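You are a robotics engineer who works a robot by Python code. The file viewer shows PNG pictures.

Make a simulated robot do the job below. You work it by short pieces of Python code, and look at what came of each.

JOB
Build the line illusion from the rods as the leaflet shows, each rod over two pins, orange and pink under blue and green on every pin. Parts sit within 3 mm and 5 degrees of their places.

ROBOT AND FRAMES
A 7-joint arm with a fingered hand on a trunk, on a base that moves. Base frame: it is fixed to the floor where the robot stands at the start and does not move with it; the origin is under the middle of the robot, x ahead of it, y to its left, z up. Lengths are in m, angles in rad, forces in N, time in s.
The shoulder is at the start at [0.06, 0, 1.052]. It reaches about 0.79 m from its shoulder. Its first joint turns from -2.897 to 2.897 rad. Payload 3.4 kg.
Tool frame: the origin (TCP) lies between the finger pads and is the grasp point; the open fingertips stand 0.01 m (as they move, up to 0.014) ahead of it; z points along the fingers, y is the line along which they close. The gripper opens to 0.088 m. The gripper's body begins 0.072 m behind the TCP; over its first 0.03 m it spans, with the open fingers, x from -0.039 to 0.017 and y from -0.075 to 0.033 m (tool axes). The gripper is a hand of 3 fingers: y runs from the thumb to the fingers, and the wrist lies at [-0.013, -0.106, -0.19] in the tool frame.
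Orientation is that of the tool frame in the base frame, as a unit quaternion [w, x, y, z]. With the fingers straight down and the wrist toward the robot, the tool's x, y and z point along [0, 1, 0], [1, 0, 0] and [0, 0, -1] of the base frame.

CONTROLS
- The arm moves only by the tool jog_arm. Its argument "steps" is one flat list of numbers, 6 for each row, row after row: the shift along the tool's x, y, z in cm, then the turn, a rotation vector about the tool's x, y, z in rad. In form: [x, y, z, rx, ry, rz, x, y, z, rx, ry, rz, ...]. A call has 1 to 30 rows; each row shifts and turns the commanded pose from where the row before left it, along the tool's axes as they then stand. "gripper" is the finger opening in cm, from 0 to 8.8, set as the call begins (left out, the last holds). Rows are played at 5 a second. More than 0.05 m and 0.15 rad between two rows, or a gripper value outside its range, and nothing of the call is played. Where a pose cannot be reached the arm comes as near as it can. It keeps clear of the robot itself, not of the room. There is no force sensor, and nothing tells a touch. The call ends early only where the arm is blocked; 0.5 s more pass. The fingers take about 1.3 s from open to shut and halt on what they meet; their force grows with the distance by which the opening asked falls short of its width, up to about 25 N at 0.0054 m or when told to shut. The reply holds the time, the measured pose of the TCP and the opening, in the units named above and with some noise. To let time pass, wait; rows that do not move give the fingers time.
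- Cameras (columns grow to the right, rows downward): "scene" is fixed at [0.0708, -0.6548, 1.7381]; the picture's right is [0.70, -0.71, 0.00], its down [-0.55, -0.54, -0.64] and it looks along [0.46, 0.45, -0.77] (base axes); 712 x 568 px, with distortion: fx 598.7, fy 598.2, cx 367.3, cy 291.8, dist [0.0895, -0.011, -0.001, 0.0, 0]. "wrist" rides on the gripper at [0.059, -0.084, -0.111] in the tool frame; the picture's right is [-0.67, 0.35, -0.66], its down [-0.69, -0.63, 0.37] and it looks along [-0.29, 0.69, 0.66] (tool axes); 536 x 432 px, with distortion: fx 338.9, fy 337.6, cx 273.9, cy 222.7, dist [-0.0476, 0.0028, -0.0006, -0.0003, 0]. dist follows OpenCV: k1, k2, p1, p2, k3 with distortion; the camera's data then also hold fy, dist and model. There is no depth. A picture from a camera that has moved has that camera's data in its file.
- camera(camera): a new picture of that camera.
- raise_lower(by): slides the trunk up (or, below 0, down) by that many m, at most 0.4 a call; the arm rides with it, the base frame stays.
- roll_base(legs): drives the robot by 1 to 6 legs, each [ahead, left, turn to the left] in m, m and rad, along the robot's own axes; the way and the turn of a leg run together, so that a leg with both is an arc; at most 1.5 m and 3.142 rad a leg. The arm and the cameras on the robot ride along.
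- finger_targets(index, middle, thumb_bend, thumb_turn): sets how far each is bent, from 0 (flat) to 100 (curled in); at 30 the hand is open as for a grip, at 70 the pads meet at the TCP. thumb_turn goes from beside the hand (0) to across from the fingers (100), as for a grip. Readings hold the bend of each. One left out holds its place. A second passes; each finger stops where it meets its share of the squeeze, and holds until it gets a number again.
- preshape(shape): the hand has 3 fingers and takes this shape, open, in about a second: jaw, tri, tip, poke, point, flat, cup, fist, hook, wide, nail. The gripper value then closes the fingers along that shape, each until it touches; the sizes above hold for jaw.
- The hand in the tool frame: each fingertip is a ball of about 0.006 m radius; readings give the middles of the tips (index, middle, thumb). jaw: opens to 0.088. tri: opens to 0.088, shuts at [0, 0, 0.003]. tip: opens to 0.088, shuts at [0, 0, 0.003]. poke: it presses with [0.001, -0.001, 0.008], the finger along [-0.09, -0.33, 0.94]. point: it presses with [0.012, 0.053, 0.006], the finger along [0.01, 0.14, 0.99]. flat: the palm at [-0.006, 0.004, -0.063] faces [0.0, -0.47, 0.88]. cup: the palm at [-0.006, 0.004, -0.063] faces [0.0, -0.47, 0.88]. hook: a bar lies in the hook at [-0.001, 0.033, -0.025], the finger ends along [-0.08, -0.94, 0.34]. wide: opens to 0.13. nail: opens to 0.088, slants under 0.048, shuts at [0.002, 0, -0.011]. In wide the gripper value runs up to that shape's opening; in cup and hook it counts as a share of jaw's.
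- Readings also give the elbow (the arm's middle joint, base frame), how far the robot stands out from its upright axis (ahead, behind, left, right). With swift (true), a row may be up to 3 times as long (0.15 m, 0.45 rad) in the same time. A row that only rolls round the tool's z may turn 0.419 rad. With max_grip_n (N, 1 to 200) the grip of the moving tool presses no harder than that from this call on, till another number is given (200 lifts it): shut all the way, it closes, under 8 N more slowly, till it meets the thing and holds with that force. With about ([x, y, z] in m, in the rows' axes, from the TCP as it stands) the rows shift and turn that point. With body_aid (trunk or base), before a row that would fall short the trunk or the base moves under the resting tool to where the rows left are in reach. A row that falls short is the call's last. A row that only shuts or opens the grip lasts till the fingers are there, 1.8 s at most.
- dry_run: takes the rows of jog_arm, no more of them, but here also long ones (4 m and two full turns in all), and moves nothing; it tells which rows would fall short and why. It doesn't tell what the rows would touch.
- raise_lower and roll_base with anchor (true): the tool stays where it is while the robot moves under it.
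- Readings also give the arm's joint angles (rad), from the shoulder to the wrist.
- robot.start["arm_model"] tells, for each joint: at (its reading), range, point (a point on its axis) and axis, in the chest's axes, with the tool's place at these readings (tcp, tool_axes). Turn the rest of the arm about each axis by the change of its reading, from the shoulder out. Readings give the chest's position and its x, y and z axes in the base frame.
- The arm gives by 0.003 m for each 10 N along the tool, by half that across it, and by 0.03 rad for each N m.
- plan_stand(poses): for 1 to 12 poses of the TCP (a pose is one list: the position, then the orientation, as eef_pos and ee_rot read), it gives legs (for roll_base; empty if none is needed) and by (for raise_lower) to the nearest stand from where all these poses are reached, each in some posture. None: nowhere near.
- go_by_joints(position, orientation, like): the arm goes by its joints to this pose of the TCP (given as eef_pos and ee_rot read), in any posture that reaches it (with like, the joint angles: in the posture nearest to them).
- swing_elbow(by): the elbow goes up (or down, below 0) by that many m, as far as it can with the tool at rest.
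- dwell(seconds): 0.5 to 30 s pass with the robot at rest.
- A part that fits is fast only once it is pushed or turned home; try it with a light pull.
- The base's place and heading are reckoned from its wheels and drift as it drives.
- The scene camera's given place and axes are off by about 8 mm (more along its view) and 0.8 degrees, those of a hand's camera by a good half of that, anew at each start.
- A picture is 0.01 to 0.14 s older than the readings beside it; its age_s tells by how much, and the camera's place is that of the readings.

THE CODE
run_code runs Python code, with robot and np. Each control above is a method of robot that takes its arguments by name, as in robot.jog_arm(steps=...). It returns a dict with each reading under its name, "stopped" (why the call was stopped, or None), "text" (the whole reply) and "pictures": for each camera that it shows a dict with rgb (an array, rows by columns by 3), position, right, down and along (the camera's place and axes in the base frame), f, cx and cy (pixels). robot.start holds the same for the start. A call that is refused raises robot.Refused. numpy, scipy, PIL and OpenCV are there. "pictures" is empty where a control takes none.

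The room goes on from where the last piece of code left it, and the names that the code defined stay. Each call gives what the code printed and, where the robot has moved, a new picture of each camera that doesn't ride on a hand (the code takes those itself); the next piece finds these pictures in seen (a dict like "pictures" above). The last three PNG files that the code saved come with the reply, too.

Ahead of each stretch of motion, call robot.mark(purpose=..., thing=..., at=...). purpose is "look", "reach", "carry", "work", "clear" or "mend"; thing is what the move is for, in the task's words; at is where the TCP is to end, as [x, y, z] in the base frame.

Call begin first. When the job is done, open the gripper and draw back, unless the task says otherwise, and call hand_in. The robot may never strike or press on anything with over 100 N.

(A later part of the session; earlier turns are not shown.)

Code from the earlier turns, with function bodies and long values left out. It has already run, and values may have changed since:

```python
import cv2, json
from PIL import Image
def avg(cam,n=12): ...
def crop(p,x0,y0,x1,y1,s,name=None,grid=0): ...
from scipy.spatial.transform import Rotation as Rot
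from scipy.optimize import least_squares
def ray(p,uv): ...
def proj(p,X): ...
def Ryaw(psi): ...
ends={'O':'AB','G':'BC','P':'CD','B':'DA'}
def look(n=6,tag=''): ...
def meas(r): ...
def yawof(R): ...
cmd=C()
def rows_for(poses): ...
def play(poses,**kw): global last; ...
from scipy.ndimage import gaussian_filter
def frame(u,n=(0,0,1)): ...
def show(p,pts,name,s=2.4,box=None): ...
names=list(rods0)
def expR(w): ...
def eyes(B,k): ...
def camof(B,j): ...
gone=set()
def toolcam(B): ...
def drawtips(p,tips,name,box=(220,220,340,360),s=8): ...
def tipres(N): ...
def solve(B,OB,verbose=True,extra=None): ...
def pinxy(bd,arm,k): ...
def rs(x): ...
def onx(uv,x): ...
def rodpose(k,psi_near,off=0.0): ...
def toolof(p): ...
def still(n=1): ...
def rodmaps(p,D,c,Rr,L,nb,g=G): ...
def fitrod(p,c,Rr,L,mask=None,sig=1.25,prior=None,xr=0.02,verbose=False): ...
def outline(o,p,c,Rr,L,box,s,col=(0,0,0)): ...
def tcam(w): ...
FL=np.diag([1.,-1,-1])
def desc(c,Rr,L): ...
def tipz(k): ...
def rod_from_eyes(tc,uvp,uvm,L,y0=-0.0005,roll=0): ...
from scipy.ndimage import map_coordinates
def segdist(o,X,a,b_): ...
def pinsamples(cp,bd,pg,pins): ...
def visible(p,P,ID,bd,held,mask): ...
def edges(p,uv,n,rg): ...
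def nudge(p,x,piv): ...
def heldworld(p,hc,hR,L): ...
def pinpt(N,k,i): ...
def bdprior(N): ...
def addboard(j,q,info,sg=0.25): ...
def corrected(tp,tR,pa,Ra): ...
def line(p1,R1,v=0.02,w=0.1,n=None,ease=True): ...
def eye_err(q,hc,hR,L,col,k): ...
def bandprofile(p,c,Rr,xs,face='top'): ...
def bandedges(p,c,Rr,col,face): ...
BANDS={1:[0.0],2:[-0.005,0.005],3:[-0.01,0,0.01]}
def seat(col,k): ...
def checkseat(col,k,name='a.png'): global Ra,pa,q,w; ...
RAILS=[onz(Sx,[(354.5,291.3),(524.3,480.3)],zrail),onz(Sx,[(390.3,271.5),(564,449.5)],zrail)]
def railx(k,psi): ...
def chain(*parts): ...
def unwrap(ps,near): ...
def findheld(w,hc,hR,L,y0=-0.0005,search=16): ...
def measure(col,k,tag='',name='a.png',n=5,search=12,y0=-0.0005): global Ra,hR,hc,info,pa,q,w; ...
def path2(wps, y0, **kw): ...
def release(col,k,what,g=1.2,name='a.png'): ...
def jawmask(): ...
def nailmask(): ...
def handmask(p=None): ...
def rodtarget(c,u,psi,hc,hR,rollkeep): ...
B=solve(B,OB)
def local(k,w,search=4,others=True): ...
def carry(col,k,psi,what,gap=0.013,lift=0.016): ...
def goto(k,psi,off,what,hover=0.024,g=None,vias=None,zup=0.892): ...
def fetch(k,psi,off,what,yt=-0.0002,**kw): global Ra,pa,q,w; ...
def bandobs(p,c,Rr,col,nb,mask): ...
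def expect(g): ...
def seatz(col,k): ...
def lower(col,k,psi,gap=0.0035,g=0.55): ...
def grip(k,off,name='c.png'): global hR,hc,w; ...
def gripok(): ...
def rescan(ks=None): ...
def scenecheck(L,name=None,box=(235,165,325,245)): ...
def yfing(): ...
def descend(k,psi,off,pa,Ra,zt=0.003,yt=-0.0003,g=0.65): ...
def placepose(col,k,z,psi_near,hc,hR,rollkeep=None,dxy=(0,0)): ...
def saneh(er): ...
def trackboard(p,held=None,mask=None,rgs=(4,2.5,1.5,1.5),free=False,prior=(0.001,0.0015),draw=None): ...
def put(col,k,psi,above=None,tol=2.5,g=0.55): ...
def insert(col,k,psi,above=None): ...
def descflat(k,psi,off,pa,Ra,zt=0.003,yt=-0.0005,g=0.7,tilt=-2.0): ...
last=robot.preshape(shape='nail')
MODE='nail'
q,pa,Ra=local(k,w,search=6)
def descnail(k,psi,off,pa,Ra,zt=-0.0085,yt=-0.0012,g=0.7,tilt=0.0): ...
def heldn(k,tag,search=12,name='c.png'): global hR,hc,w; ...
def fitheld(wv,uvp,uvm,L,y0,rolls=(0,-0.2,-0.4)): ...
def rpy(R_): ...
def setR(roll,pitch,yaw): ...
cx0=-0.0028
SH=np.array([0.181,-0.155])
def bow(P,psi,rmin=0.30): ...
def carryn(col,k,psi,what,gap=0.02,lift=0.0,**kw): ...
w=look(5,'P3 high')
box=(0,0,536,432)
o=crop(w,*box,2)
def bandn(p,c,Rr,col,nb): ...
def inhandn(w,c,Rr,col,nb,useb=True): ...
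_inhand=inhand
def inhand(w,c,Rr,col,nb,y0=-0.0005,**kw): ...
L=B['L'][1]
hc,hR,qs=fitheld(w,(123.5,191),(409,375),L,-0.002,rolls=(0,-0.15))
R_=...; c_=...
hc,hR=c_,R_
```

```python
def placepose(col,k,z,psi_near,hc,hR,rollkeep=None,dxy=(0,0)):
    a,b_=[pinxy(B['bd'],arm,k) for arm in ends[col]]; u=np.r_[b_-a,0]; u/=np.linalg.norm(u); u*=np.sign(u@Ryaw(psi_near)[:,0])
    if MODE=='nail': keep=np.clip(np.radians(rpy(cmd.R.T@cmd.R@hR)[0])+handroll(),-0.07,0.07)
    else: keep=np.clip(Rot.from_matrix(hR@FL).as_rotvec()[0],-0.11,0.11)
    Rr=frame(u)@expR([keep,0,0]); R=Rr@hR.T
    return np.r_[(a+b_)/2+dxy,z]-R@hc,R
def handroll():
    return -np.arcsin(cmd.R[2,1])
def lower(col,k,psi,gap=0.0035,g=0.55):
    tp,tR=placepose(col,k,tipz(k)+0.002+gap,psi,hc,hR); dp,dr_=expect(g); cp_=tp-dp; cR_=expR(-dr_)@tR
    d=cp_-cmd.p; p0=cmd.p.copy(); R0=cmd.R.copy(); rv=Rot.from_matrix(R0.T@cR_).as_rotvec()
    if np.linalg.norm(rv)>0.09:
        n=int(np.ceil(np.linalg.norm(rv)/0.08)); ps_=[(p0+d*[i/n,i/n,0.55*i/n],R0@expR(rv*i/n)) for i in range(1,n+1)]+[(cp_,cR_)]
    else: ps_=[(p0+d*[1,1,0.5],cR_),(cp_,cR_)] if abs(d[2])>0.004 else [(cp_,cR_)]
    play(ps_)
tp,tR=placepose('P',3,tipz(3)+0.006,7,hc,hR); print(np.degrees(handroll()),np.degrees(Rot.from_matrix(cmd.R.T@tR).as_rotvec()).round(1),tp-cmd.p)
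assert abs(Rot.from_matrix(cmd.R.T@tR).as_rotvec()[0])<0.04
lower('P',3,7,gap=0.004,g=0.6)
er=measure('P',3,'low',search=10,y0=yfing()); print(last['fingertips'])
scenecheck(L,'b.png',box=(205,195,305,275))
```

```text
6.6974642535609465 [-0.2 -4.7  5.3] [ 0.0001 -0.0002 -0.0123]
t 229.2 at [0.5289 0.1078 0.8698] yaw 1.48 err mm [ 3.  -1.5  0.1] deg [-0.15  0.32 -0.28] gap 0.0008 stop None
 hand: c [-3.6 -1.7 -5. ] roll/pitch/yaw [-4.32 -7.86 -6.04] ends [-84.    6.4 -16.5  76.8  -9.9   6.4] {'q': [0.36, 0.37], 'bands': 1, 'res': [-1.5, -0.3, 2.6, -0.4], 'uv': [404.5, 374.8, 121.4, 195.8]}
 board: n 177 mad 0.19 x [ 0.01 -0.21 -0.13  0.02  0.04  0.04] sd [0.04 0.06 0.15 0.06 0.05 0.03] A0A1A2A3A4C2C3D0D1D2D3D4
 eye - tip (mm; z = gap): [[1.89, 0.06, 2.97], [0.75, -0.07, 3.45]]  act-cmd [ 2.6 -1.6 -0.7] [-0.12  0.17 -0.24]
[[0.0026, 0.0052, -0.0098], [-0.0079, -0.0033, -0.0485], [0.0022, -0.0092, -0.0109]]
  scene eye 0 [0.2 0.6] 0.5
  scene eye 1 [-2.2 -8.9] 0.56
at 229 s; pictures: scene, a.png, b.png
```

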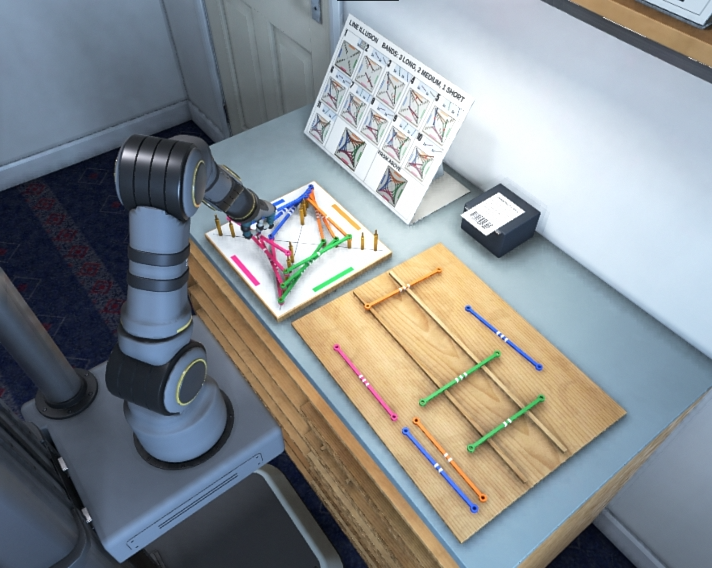

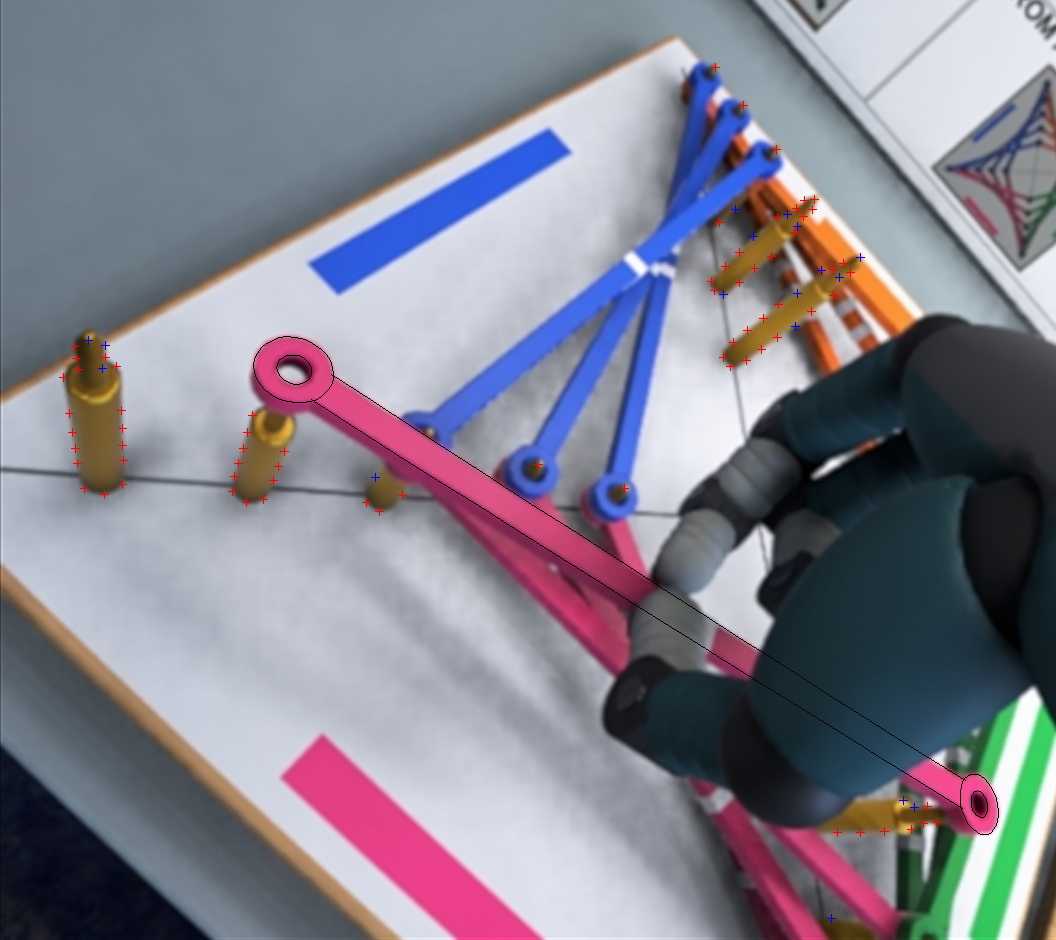

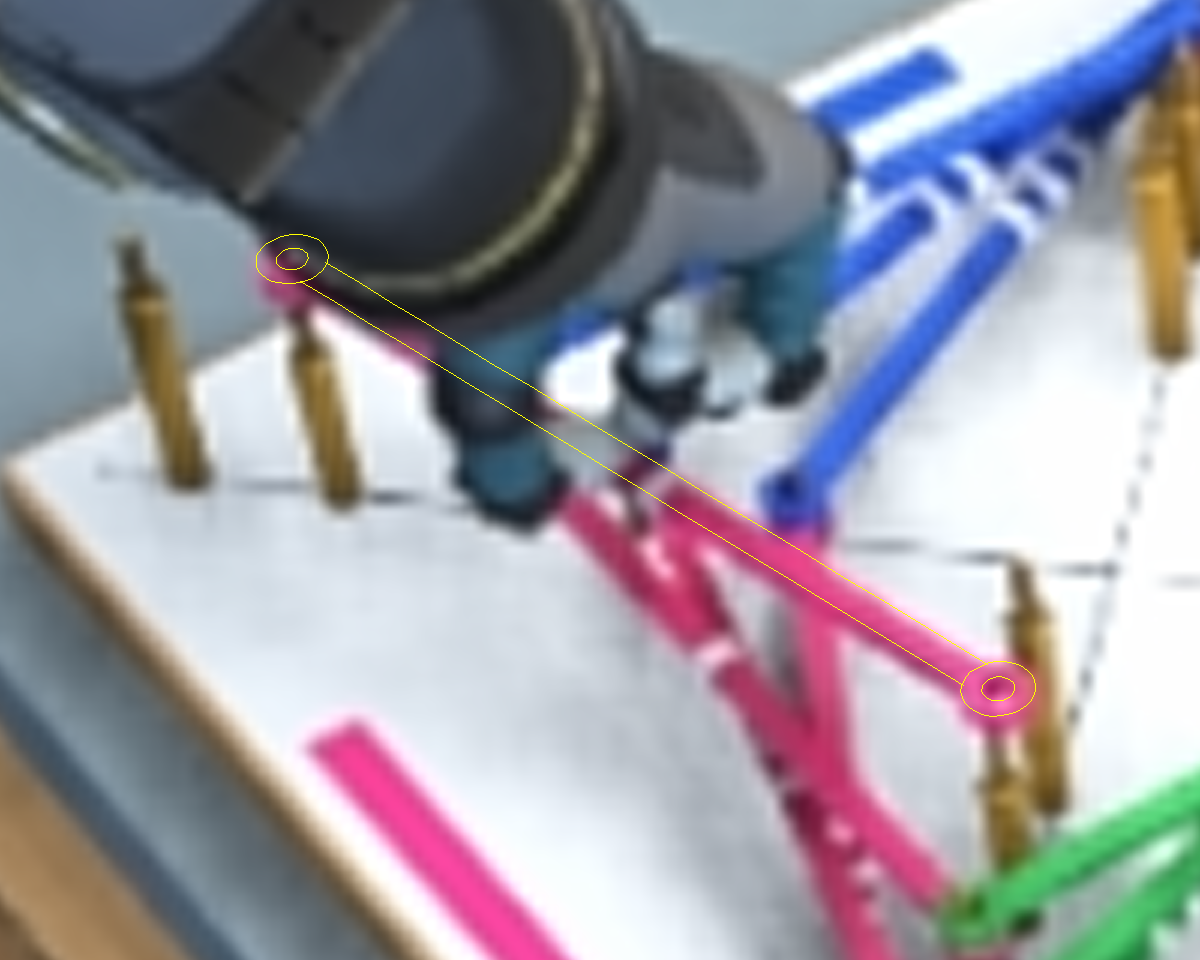

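```python
insert('P',3,7,above=0.005); er=measure('P',3,'in',search=8,y0=yfing()); print(last['fingertips'])
```

```text
t 230.3 at [0.5279 0.1096 0.8578] yaw 1.48 err mm [3.  0.3 0.6] deg [-0.06  0.25 -0.02] gap 0.001 stop None
 hand: c [-4.1 -1.8 -5.5] roll/pitch/yaw [ -1.52 -11.7   -5.27] ends [-83.7   5.4 -22.1  75.5  -9.1  11.1] {'q': [0.52, 0.39], 'bands': 1, 'res': [-2.6, -0.4, 2.7, -0.1], 'uv': [413.9, 375.5, 121.2, 202.0]}
 board: n 165 mad 0.21 x [-0.45 -0.51 -0.06 -0.03  0.09 -0.01] sd [0.04 0.06 0.15 0.06 0.05 0.03] A0A1A2A3A4C2C3D0D1D2D3D4
 eye - tip (mm; z = gap): [[0.71, 0.49, -2.57], [0.2, 0.12, -12.82]]  act-cmd [ 2.8 -0.7  0.5] [-0.16  0.27 -0.05]
[[0.0026, 0.0052, -0.0098], [-0.0079, -0.0033, -0.0485], [0.0022, -0.0092, -0.0109]]
at 230 s; pictures: scene, a.png
```

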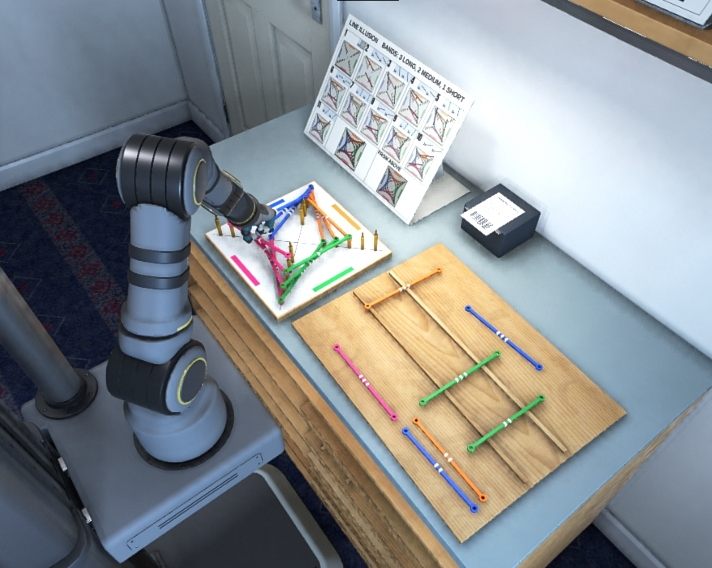

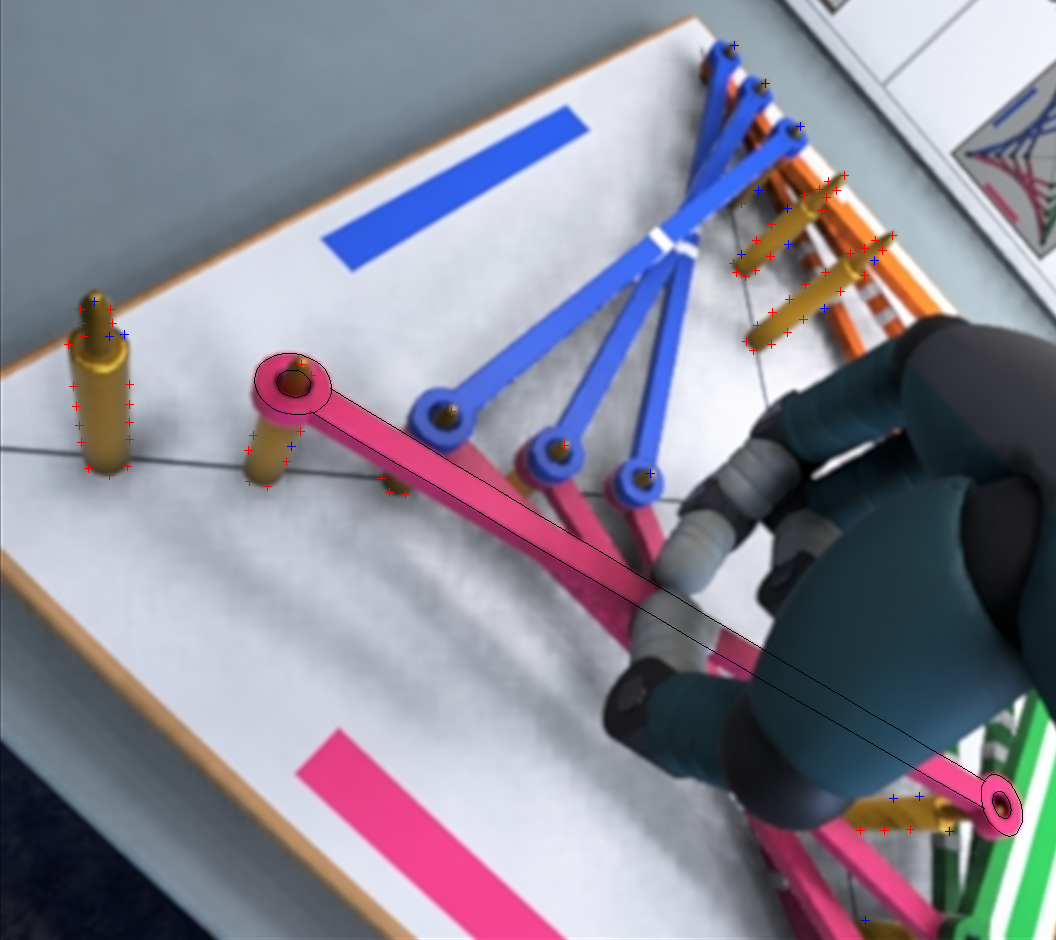

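```python
play([(cmd.p+[0,0,-0.0035],cmd.R)]); er=measure('P',3,'in2',search=8,y0=yfing()); print(last['fingertips'])
```

```text
t 230.9 at [0.5284 0.1097 0.8554] yaw 1.62 err mm [3.5 0.4 1.7] deg [-0.21  0.07  0.14] gap 0.001 stop None
 hand: c [-4.  -1.9 -5.5] roll/pitch/yaw [-3.56 -9.86 -5.36] ends [-84.    5.2 -19.7  76.1  -9.1   8.7] {'q': [0.46, 0.39], 'bands': 1, 'res': [-2.3, -0.5, 2.4, -0.1], 'uv': [410.0, 376.5, 122.1, 198.4]}
 board: n 158 mad 0.23 x [-0.52  0.34  0.5  -0.01  0.09 -0.02] sd [0.04 0.06 0.16 0.06 0.06 0.03] A0A1A2A3A4C2C3D0D1D2D3D4
 eye - tip (mm; z = gap): [[0.12, 0.01, -7.42], [0.15, -0.06, -12.79]]  act-cmd [ 2.6 -1.2  1.5] [-0.16  0.16  0.05]
[[0.0026, 0.0052, -0.0098], [-0.0079, -0.0033, -0.0485], [0.0022, -0.0092, -0.0109]]
at 231 s; pictures: scene, a.png
```

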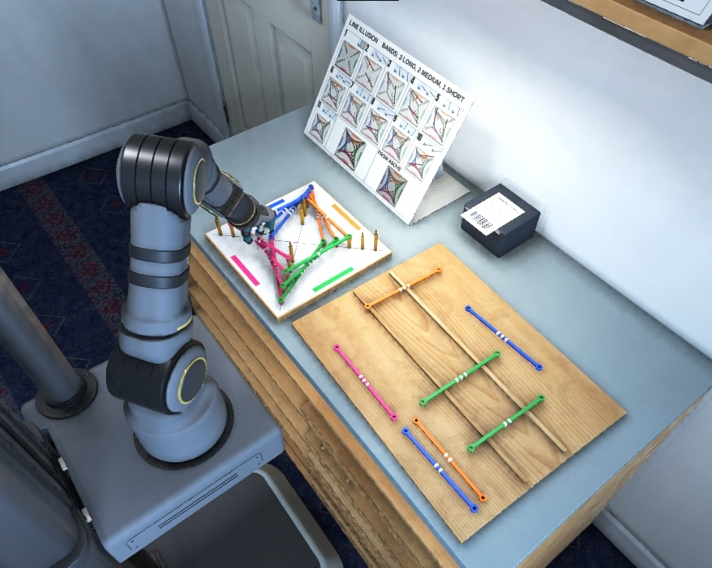

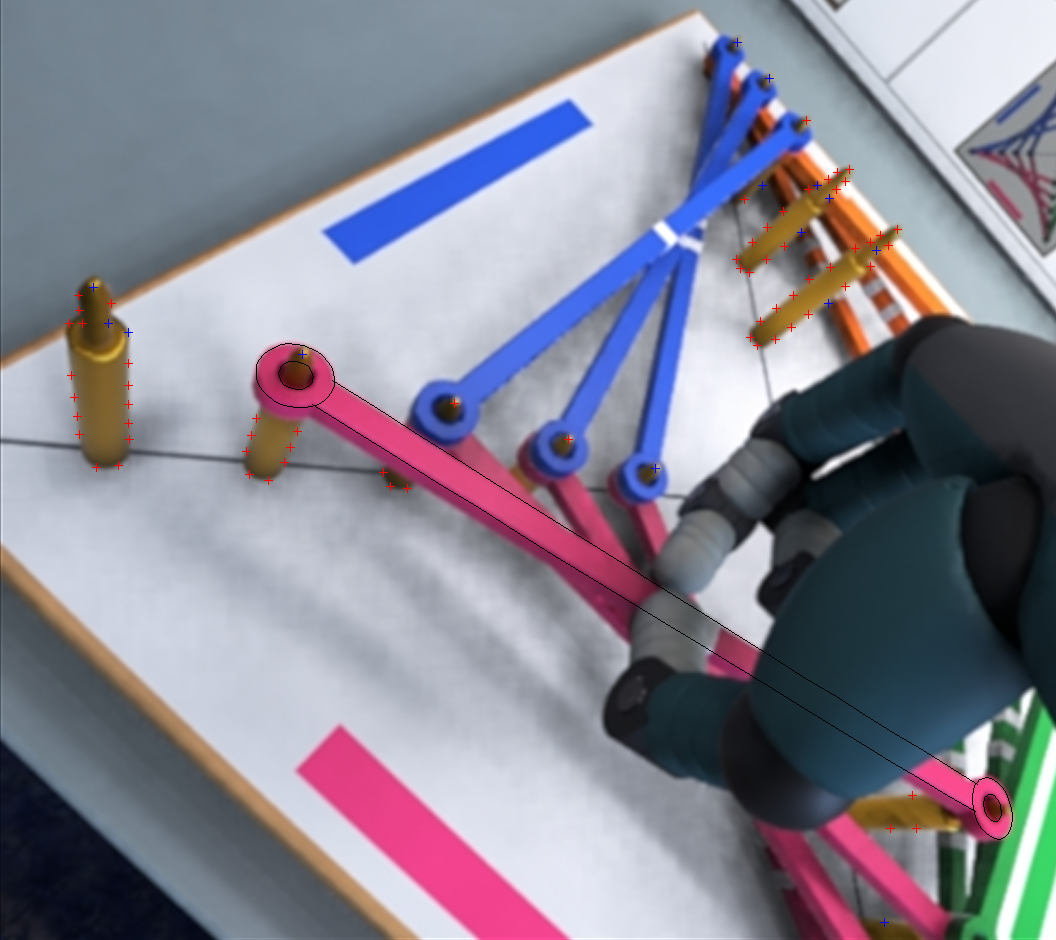

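```python
release('P',3,'medium pink rod',g=1.4,name='b.png'); print(last['fingertips']); rescan()
for kk in ('O2b','B2b'): print(kk,eyes(B,kk).round(4).tolist())
print(RAILS)
```

```text
t 232.1 at [0.5272 0.1096 0.8541] yaw 1.48 err mm [2.3 0.3 0.4] deg [-0.06  0.25 -0.02] gap 0.0135 stop None
 seat: eye offsets across the sight, mm [([1.1, -0.1], 0.62), ([0.4, -0.5], 0.41)] board n 164 mad 0.24
[[0.0018, 0.0129, -0.0102], [-0.0068, -0.0037, -0.0391], [0.0013, -0.0148, -0.0105]]
O3a hidden; G3a 0.7; G2b 0.5; P3b 0.2; B2b 1.1; O2b 2.8; B3a 0.2; 
O2b [[0.4711, -0.384, 0.8108], [0.4464, -0.5454, 0.8108]]
B2b [[0.4439, -0.3841, 0.8108], [0.4238, -0.5462, 0.8108]]
[array([[ 0.5947, -0.1094,  0.8167],
       [ 0.5136, -0.5766,  0.8167]]), array([[ 0.6846, -0.124 ,  0.8167],
       [ 0.6033, -0.5922,  0.8167]])]
at 232 s; pictures: scene, b.png
```

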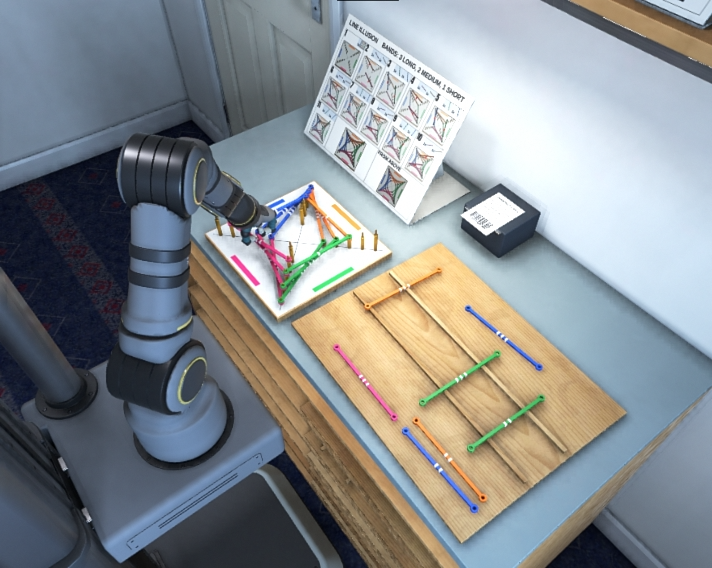

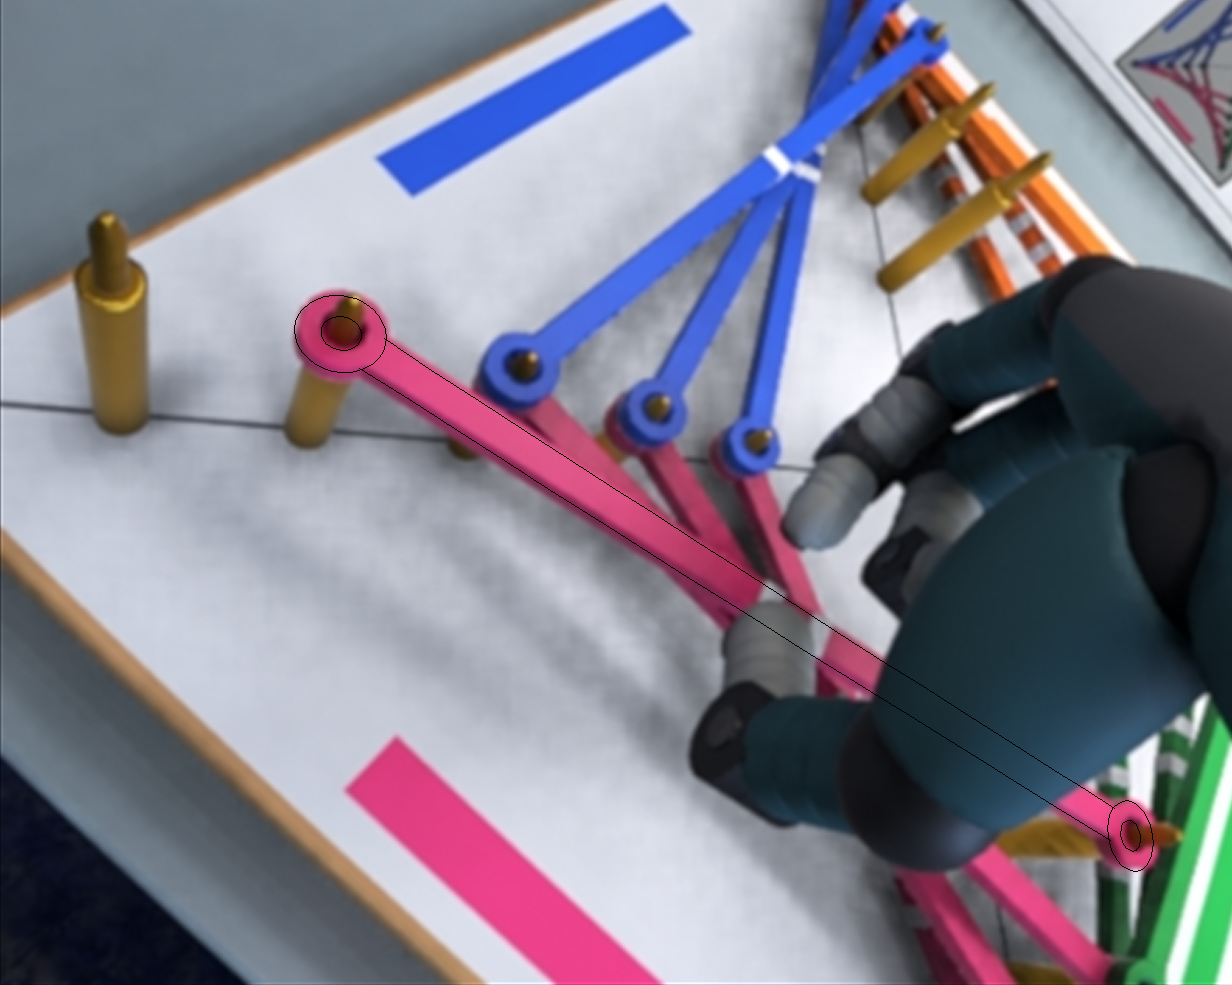

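```python
tc=tcam(w)
def onplane(uv,x):
    d=ray(tc,[uv])[0]; o=tc['position']; t=(x-o[0])/d[0]; return ((o+t*d)*1000).round(1)
for nm,uv,xs in(('mid DIP',(319.6,283.6),(-0.009,-0.006)),('idx DIP',(301.8,239),(0.004,0.007)),('idx PIP',(330,205),(0.006,0.010)),('thumb IP',(262.5,342.5),(0.001,0.004,0.008)),('idx tip',(291.5,264),(0.002,)),('thumb tip',(274.5,310),(0.0015,))):
    print(nm,[onplane(uv,x).tolist() for x in xs])
Sn=avg('scene',12); Sx=camof(B,'S'); Sx['rgb']=Sn['rgb']; box=(232,212,282,252); o=crop(Sx,*box,24)
for t_ in last['fingertips']:
    uv=proj(Sx,pa+Ra@t_)[0]; cv2.circle(o,(int((uv[0]-box[0]+0.5)*24),int((uv[1]-box[1]+0.5)*24)),6,(255,255,0),1)
Image.fromarray(o).save('a.png'); Image.fromarray(crop(w,220,180,400,400,5)).save('b.png')
```

```text
mid DIP [[-9.0, 6.8, -20.2], [-6.0, 3.0, -24.1]]
idx DIP [[4.0, 28.2, -12.2], [7.0, 22.5, -17.2]]
idx PIP [[6.0, 43.9, -27.5], [10.0, 35.0, -33.5]]
thumb IP [[1.0, -28.8, -11.4], [4.0, -31.6, -16.2], [8.0, -35.3, -22.8]]
idx tip [[2.0, 13.7, -9.3]]
thumb tip [[1.5, -13.4, -10.8]]
at 232 s; pictures: a.png, b.png
```

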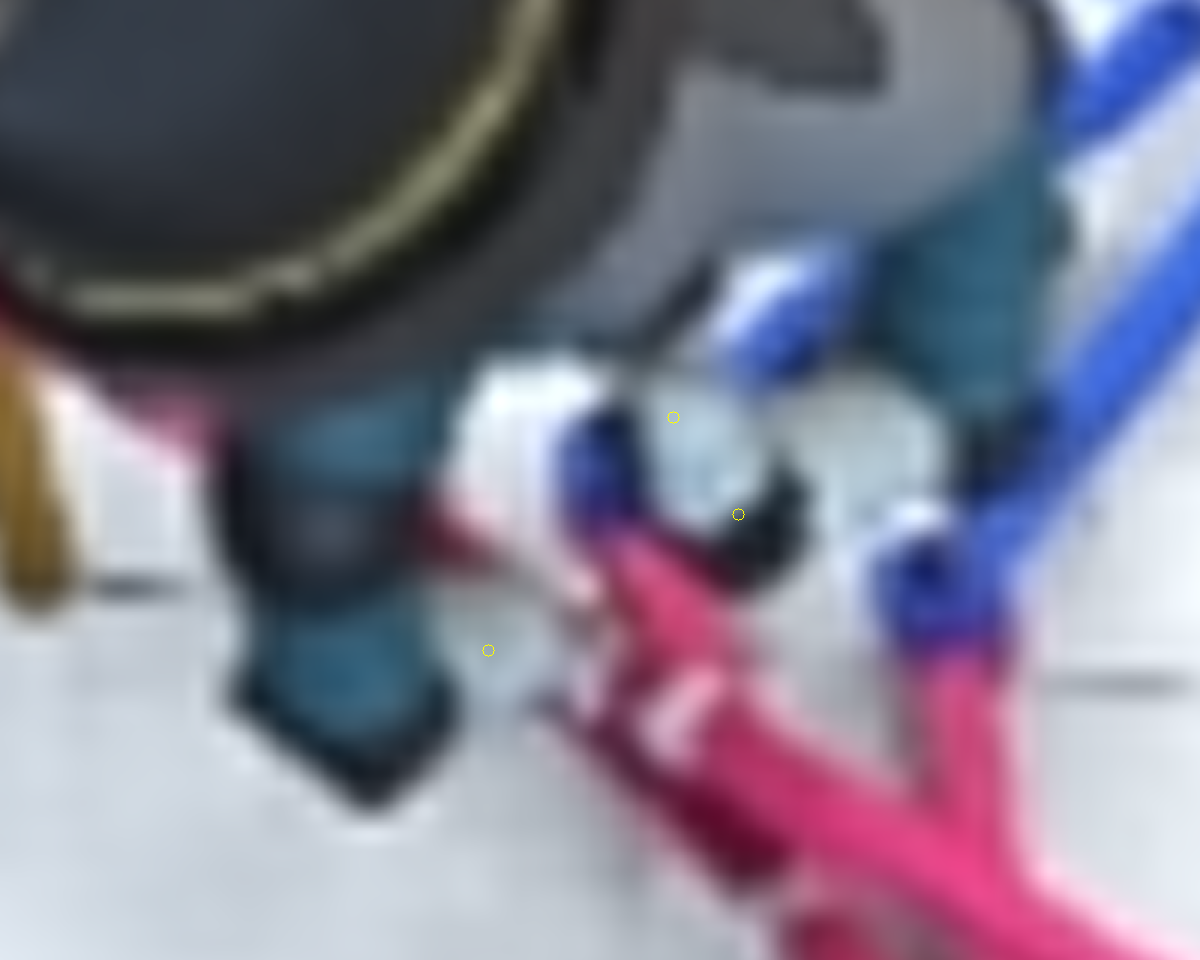

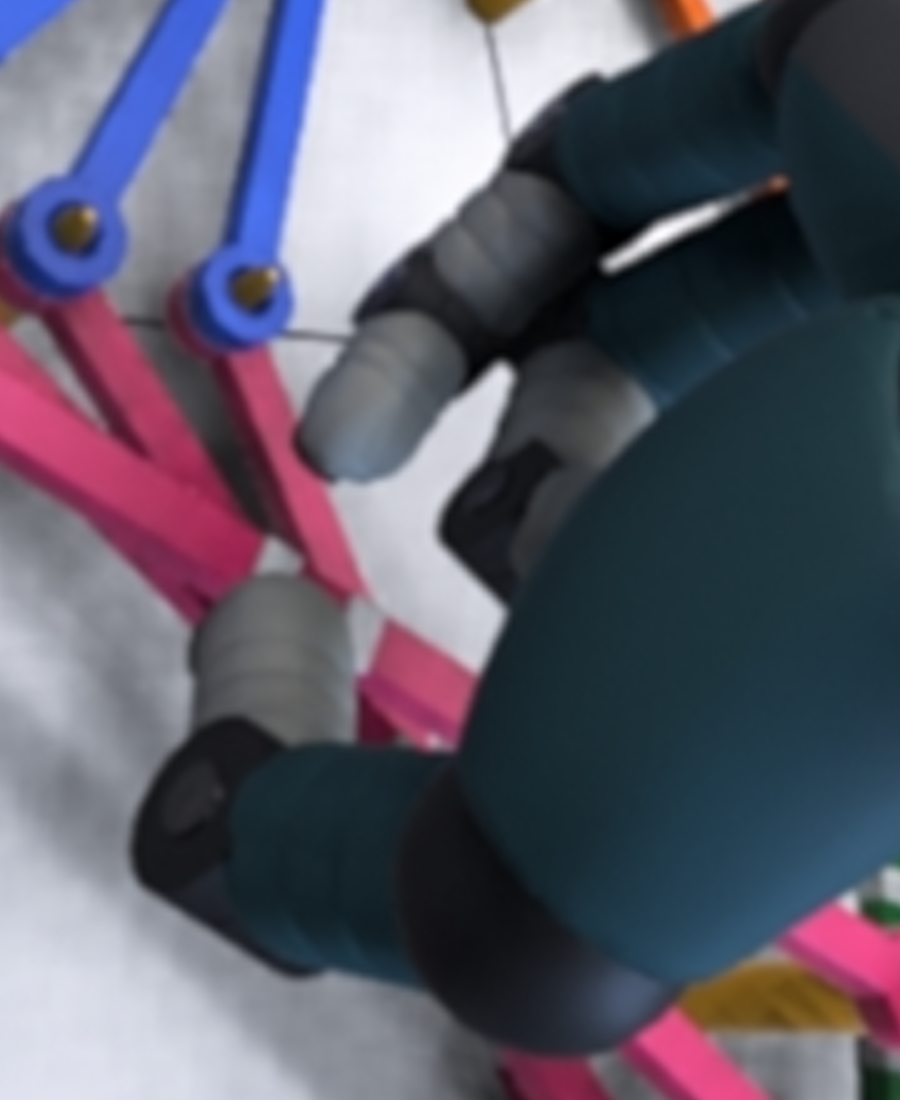

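```python
def gonail(k,psi,off,what,tilt=0.0,g=None,hover=0.013,zup=0.882):
    global w,q,pa,Ra
    c,ps=rodpose(k,psi,off); p0=cmd.p.copy(); y0=unwrap(yawof(cmd.R),cmd.psi); robot.mark(purpose='reach',thing=what,at=[float(x) for x in c-[0,0,0.008]])
    up=max(zup-p0[2],0.016); d=c-p0; d[2]=0; D=np.linalg.norm(d); zc=max(0.9,p0[2]+up+0.008); Re=Ryaw(ps)@expR([np.radians(tilt),0,0])
    wp=[(bow(np.r_[(p0+d*a)[:2],z],y0+(ps-y0)*a),y0+(ps-y0)*a) for a,z in((0.27,zc),(0.5,zc),(0.7,zc-0.012))]+[(np.r_[(c-d*0.03/D)[:2],c[2]+0.046],ps-(ps-y0)*0.07),(c+[0,0,hover],ps)]
    ps_=chain(lambda:line(p0+[0,0,up],cmd.R,n=int(np.ceil(up/0.016)),ease=False),lambda:path2(wp,y0,w=0.13,R_end=Re))
    t=robot.dry_run(steps=rows_for(ps_[:30]))['text']
    if 'every row is in reach' not in t: print(t); raise RuntimeError('reach')
    play(ps_,**({} if g is None else dict(gripper=g))); cmd.psi=ps
    w=look(4,'hover '+k); q,pa,Ra=local(k,w,search=6); print(last['fingertips'],np.degrees(handroll()))
    show(q,[(u_,(0,0,0)) for kk in names if kk not in gone for u_ in proj(q,eyes(B,kk))],'c.png',1.9)
k='O2b'; off=-0.009
gonail(k,-9,off,'medium orange rod',tilt=6.5,g=1.05)
for kk in('B2b','G2b'): print(kk,((eyes(B,kk)-pa)@Ra*1000).round(1).tolist())
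```

```text
t 236.9 at [ 0.461  -0.4579  0.8244] yaw -8.78 err mm [ 0.9 -2.1  0.6] deg [-0.16  0.18 -0.08] gap 0.0112 stop None
 local: [(('O2b', 0), [-0.1, -0.0]), (('O2b', 1), [0.1, -0.1])] 7 rod in tool [ 74.1   0.5  13.2 -89.2   0.6  14.1] act-cmd [ 0.8 -1.5  0.6]
[[0.0026, 0.011, -0.011], [-0.0068, -0.0037, -0.0391], [0.0025, -0.0121, -0.0115]] 6.500000000000001
B2b [[69.9, -26.2, 16.3], [-93.3, -21.5, 16.7]]
G2b [[-20.5, 37.8, 1.3], [-23.5, 199.9, -17.3]]
at 237 s; pictures: scene, c.png
```

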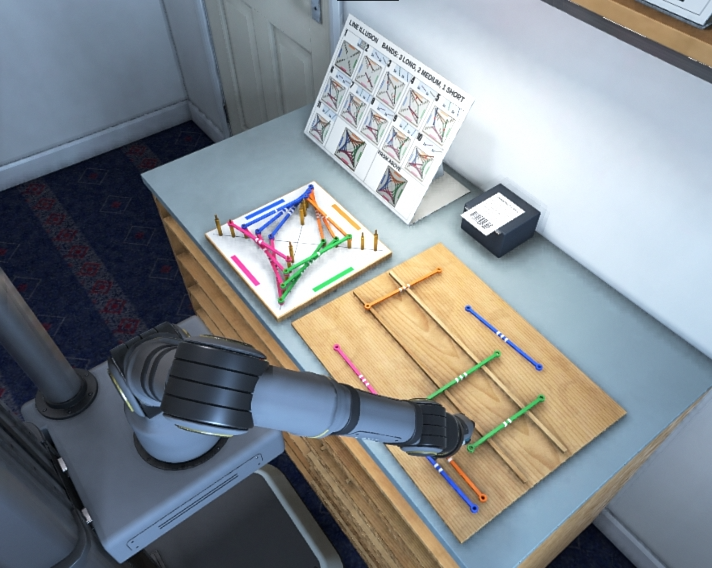

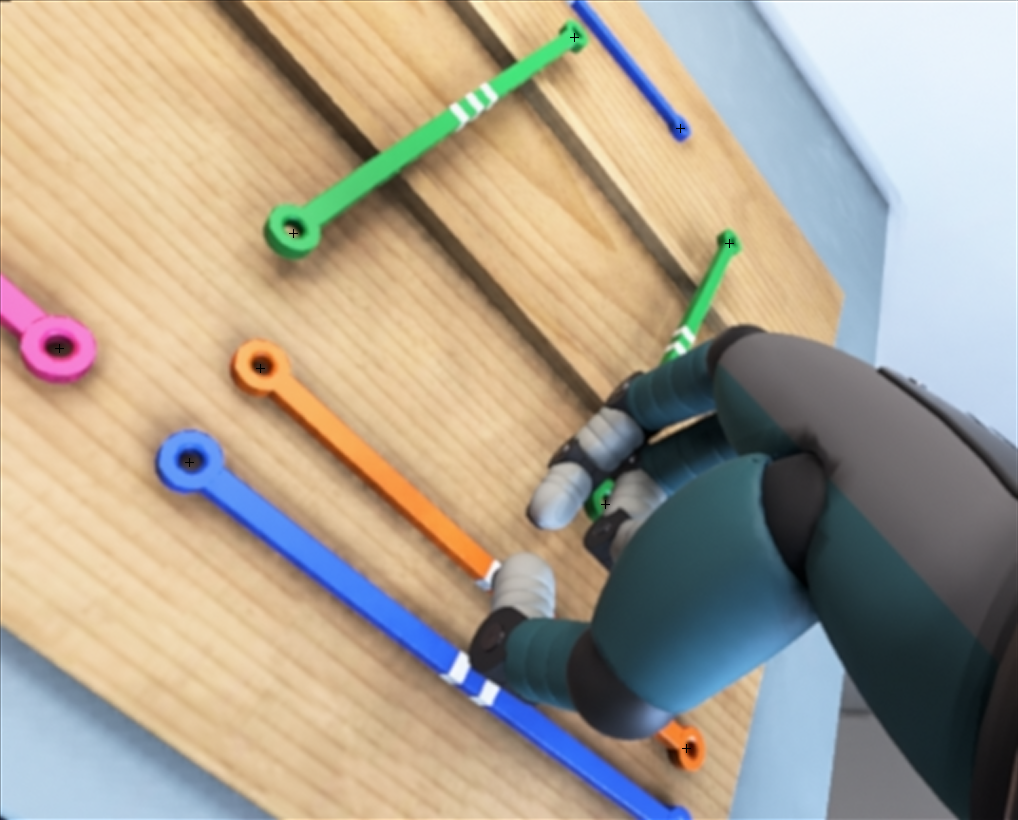

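```python
descnail(k,-9,off,pa,Ra,zt=-0.0085,yt=-0.0012,tilt=6.5,g=0.7)
play(still(1),gripper=0,max_grip_n=5)
def gripn(k,off,tilt,name='c.png'):
    """pose of the rod as it still lies on the tray: level, which fixes its depth in the picture"""
    global hc,hR,w,cx0
    nb=int(k[1]); L=B['L'][nb-1]; w=look(4,'grip '+k); tc=tcam(w)
    c_,R_=findheld(w,np.array([off,-0.0015,-0.0074]),setR(-tilt,0,0),L,-0.0018,search=12); c_,R_,qs=fitrod(tc,c_,R_,L,handmask())
    uv=proj(tc,np.array([c_+R_[:,0]*L/2,c_-R_[:,0]*L/2])); dp,dm=ray(tc,uv); o=tc['position']; Rw=meas(last)[1]
    t=least_squares(lambda t:[np.linalg.norm(t[0]*dp-t[1]*dm)-L,(Rw@(t[0]*dp-t[1]*dm))[2]],[0.14,0.2]).x; a,b_=o+t[0]*dp,o+t[1]*dm
    hc,hR=(a+b_)/2,frame(a-b_,(0,0,-1))@expR([np.radians(rpy(R_)[0]),0,0]); cx0=hc[0]
    print(' grip:',desc(hc,hR,L),qs[:2],'free fit',(c_*1000).round(1),'bands',[round(float((proj(tc,hc+hR@l)[0]-m)@np.array([0.73,0.68])),2) for l,m,s in bandn(tc,hc,hR,k[0],nb)],last['fingertips'])
    box=(60,110,460,432); o=crop(w,*box,2.6); outline(o,tc,hc,hR,L,box,2.6); Image.fromarray(o).save(name)
gripn(k,off,6.5)
```

```text
t 238.3 at [ 0.4613 -0.4551  0.8048] yaw -8.63 err mm [ 1.9 -0.4  3.1] deg [-0.41 -0.05  0.05] gap 0.0108 stop None
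t 239.6 at [ 0.4616 -0.4544  0.8049] yaw -8.63 err mm [2.2 0.3 3.2] deg [-0.41 -0.05  0.05] gap 0.0041 stop None
 grip: c [-9.6 -1.3 -7. ] roll/pitch/yaw [-5.4   0.45  0.7 ] ends [-91.3  -2.2  -6.4  72.   -0.3  -7.7] [(0, 0.27), (1, 0.31)] free fit [-9.8 -2.4 -8.5] bands [-0.3, -0.35] [[0.0035, 0.0074, -0.0108], [-0.0074, -0.0032, -0.0437], [0.0028, -0.0084, -0.0125]]
at 240 s; pictures: scene, c.png
```

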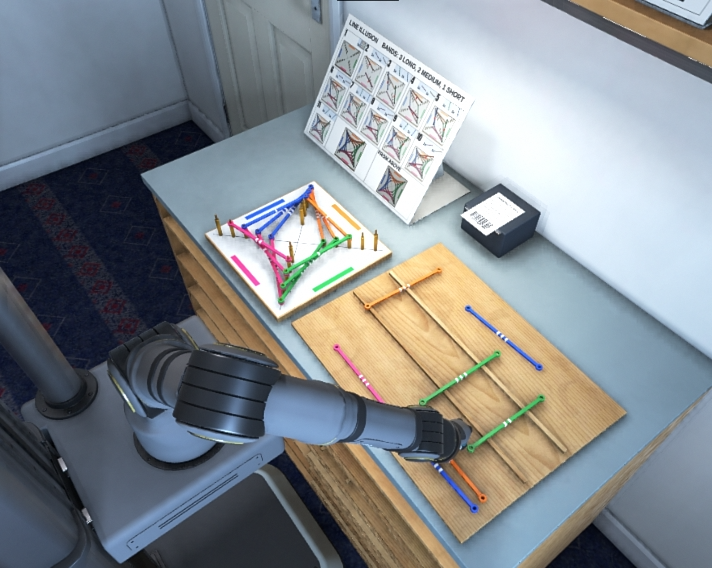

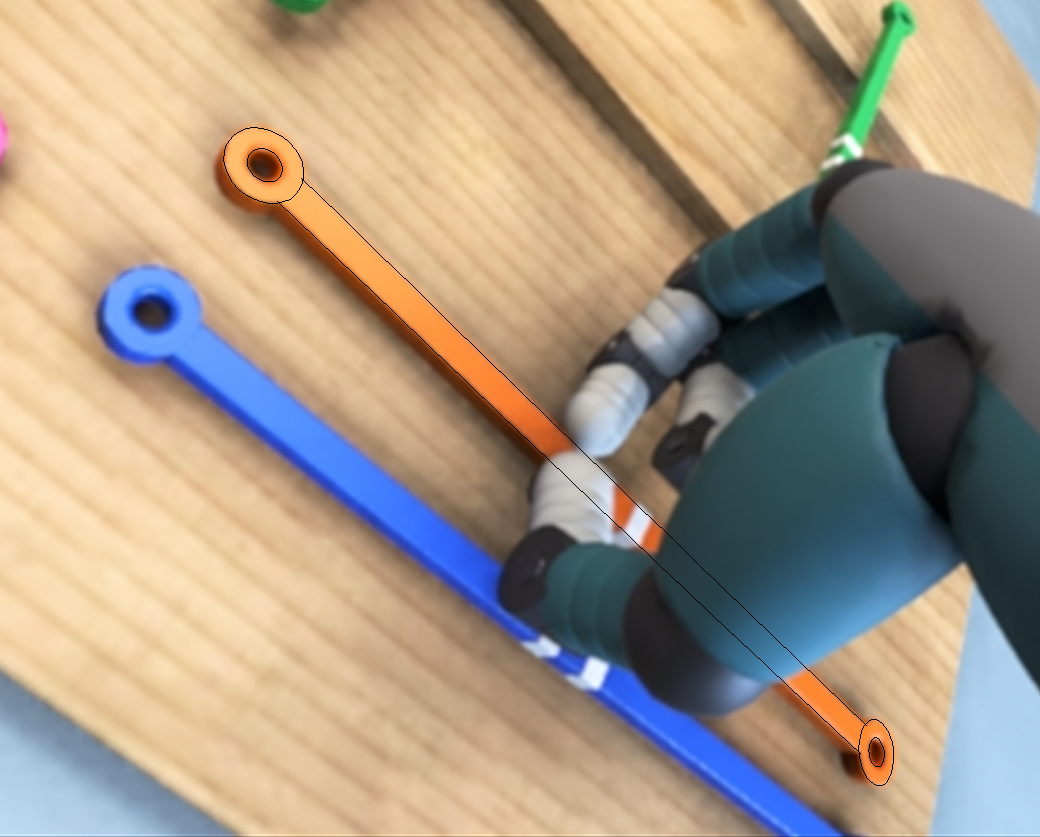

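```python
HUE={'O':24,'P':335,'G':140,'B':222}
def findn(w,col,nb,roll=-5):
    L=B['L'][nb-1]; tc=tcam(w); hsv=cv2.cvtColor(np.clip(w['rgb'],0,255).astype(np.float32)/255,cv2.COLOR_RGB2HSV)
    dh=np.abs((hsv[...,0]-HUE[col]+180)%360-180); S=np.exp(-(dh/14)**2)*np.clip((hsv[...,1]-(0.55 if col=='O' else 0.3))/0.15,0,1); S=gaussian_filter(S,1.0); mk=handmask()
    xs=np.r_[np.arange(-L/2+0.005,-0.02,0.004),np.arange(0.02,L/2-0.005,0.004)]; an=np.arange(10)*np.pi/5
    loc=np.r_[np.c_[xs,0*xs,0*xs+0.001],np.concatenate([np.c_[s*L/2+0.0042*np.cos(an),0.0042*np.sin(an),0*an+0.001] for s in(-1,1)])]
    best=(-1,)
    for pi in np.arange(-20,10.1,1.0):
        for ya in np.arange(-11,8.1,0.75):
            R_=setR(roll,pi,ya)
            for dz in(-0.0072,-0.0055):
                c_=np.array([0.0025,-0.0015,dz])+R_[:,0]*(cx0-0.0025); uv=proj(tc,c_+loc@R_.T); ok=(uv[:,0]>1)&(uv[:,0]<534)&(uv[:,1]>1)&(uv[:,1]<430); uv=uv[ok]; v=~mk[uv[:,1].astype(int),uv[:,0].astype(int)]
                if v.sum()<25: continue
                sc=map_coordinates(S,[uv[v,1],uv[v,0]],order=1).mean()
                if sc>best[0]: best=(sc,c_,R_,pi,ya)
    print(' coarse',round(best[0],2),best[3:]); return findheld(w,best[1],best[2],L,-0.0018,search=5)
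def heldn(k,tag,name='c.png'):
    global hc,hR,w
    nb=int(k[1]); L=B['L'][nb-1]; r0=rpy(hR)[0]
    w=look(4,tag); hc,hR=findn(w,k[0],nb,r0); hc,hR,ii=inhandn(w,hc,hR,k[0],nb); print(' '+tag+':',desc(hc,hR,L),rpy(hR),ii,last['fingertips'])
    box=(60,110,460,432); o=crop(w,*box,2.6); outline(o,tcam(w),hc,hR,L,box,2.6); Image.fromarray(o).save(name)
def liftn(k,col,lev,psi,what):
    tp,_=placepose(col,lev,seatz(col,lev)+0.004,psi,hc,hR); robot.mark(purpose='carry',thing=what,at=[float(x) for x in tp])
    p0=cmd.p.copy(); play([(p0+[0,0,0.008*i],cmd.R) for i in (1,2,3,4)],max_grip_n=2.5); gone.add(k); heldn(k,'lift')
liftn(k,'O',3,7,'medium orange rod')
```

```text
t 240.8 at [ 0.4602 -0.455   0.8347] yaw -8.63 err mm [ 0.8 -0.3  1. ] deg [-0.41 -0.05  0.05] gap 0.002 stop None
 coarse 0.67 (np.float64(3.0), np.float64(-11.0))
 lift: c [-9.9 -0.6 -6.7] roll/pitch/yaw [-12.45  -3.94  -3.91] ends [-91.1   4.3 -12.9  71.4  -5.5  -0.5] [-12.3  -4.3  -3.5] {'q': [0.2, 0.35], 'bands': 2, 'res': [-0.5, -0.2, 1.0, -0.1, -0.1], 'uv': [405.4, 386.2, 145.4, 191.8]} [[0.0033, 0.0069, -0.0102], [-0.0067, -0.0035, -0.0449], [0.0028, -0.0084, -0.0125]]
at 241 s; pictures: scene, c.png
```

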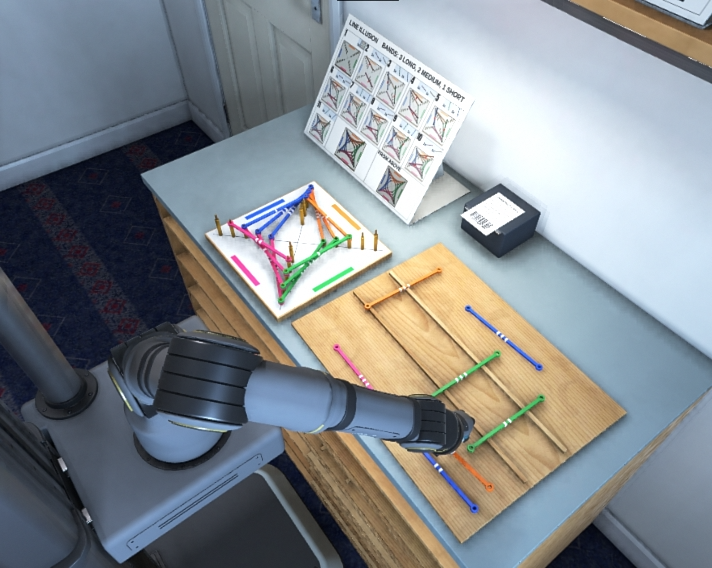

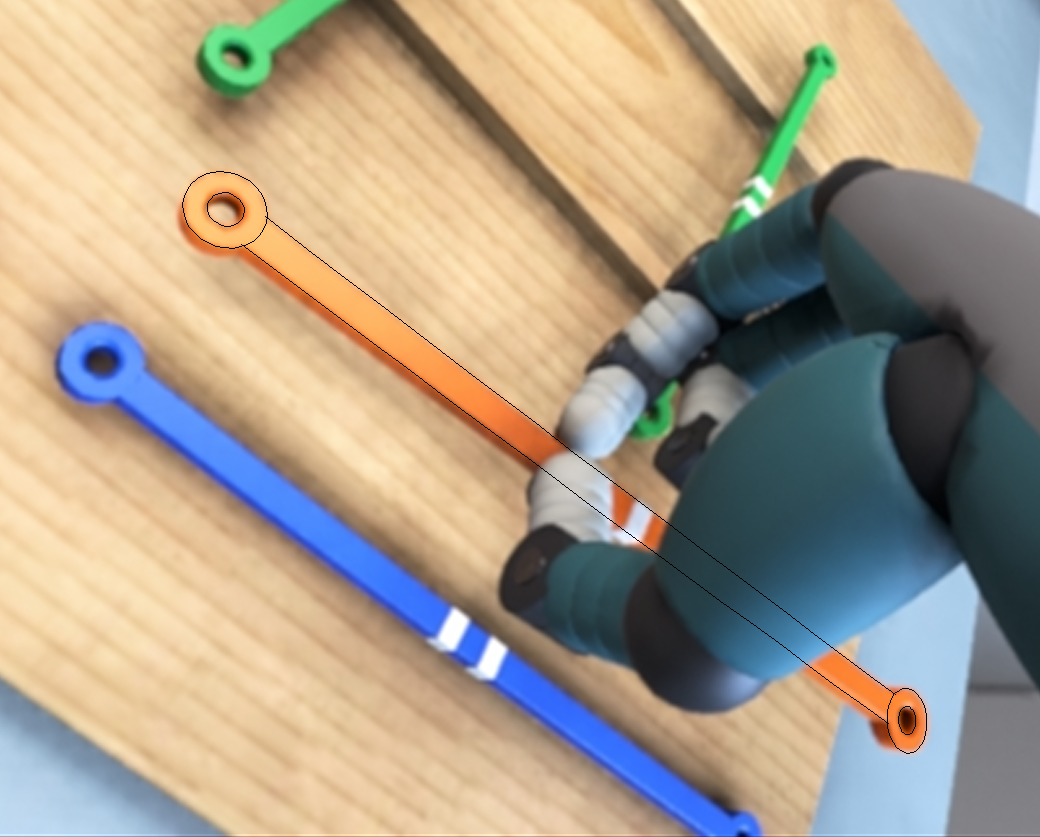

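```python
hR=setR(-12,-7,-3.5); hc=np.array([0.0025,-0.0013,-0.006])+hR[:,0]*(cx0-0.0025)
carryn('O',3,7,'medium orange rod',gap=0.017,max_grip_n=5)
heldn(k,'high',name='b.png'); er=measure('O',3,'high',search=0,y0=yfing())
```

```text
t 245.4 at [0.6813 0.0541 0.8816] yaw 3.08 err mm [ 3.9 -0.6  0.5] deg [-0.09  0.03 -0.26] gap 0.0017 stop None
 coarse 0.94 (np.float64(-9.0), np.float64(-4.25))
 high: c [-9.8 -0.3 -7. ] roll/pitch/yaw [-14.49  -7.96  -5.88] ends [-90.2   6.5 -19.2  70.6  -7.2   5.2] [-14.2  -8.6  -4.9] {'q': [0.47, 0.59], 'bands': 2, 'res': [-0.4, 0.0, 1.7, -0.5, 0.1], 'uv': [415.6, 380.6, 138.8, 201.6]} [[0.0025, 0.0062, -0.0091], [-0.0077, -0.0009, -0.0477], [0.0028, -0.0084, -0.0125]]
 hand: c [-9.8 -0.4 -7. ] roll/pitch/yaw [-13.76  -7.98  -5.84] ends [-90.2   6.5 -19.2  70.7  -7.2   5.2] {'q': [0.47, 0.59], 'bands': 2, 'res': [-0.3, 0.0, 1.6, -0.5, 0.1], 'uv': [415.6, 380.6, 138.7, 201.5]}
 board: n 129 mad 0.33 x [-1.08 -0.43  0.12  0.12  0.05 -0.06] sd [0.07 0.05 0.13 0.06 0.07 0.03] A0A1A2A3A4B0B1B2B3B4
 eye - tip (mm; z = gap): [[4.96, -0.83, 20.28], [1.2, -1.36, 16.03]]  act-cmd [ 3.  -0.9  1.6] [-0.1   0.01 -0.22]
at 245 s; pictures: scene, b.png, a.png
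```

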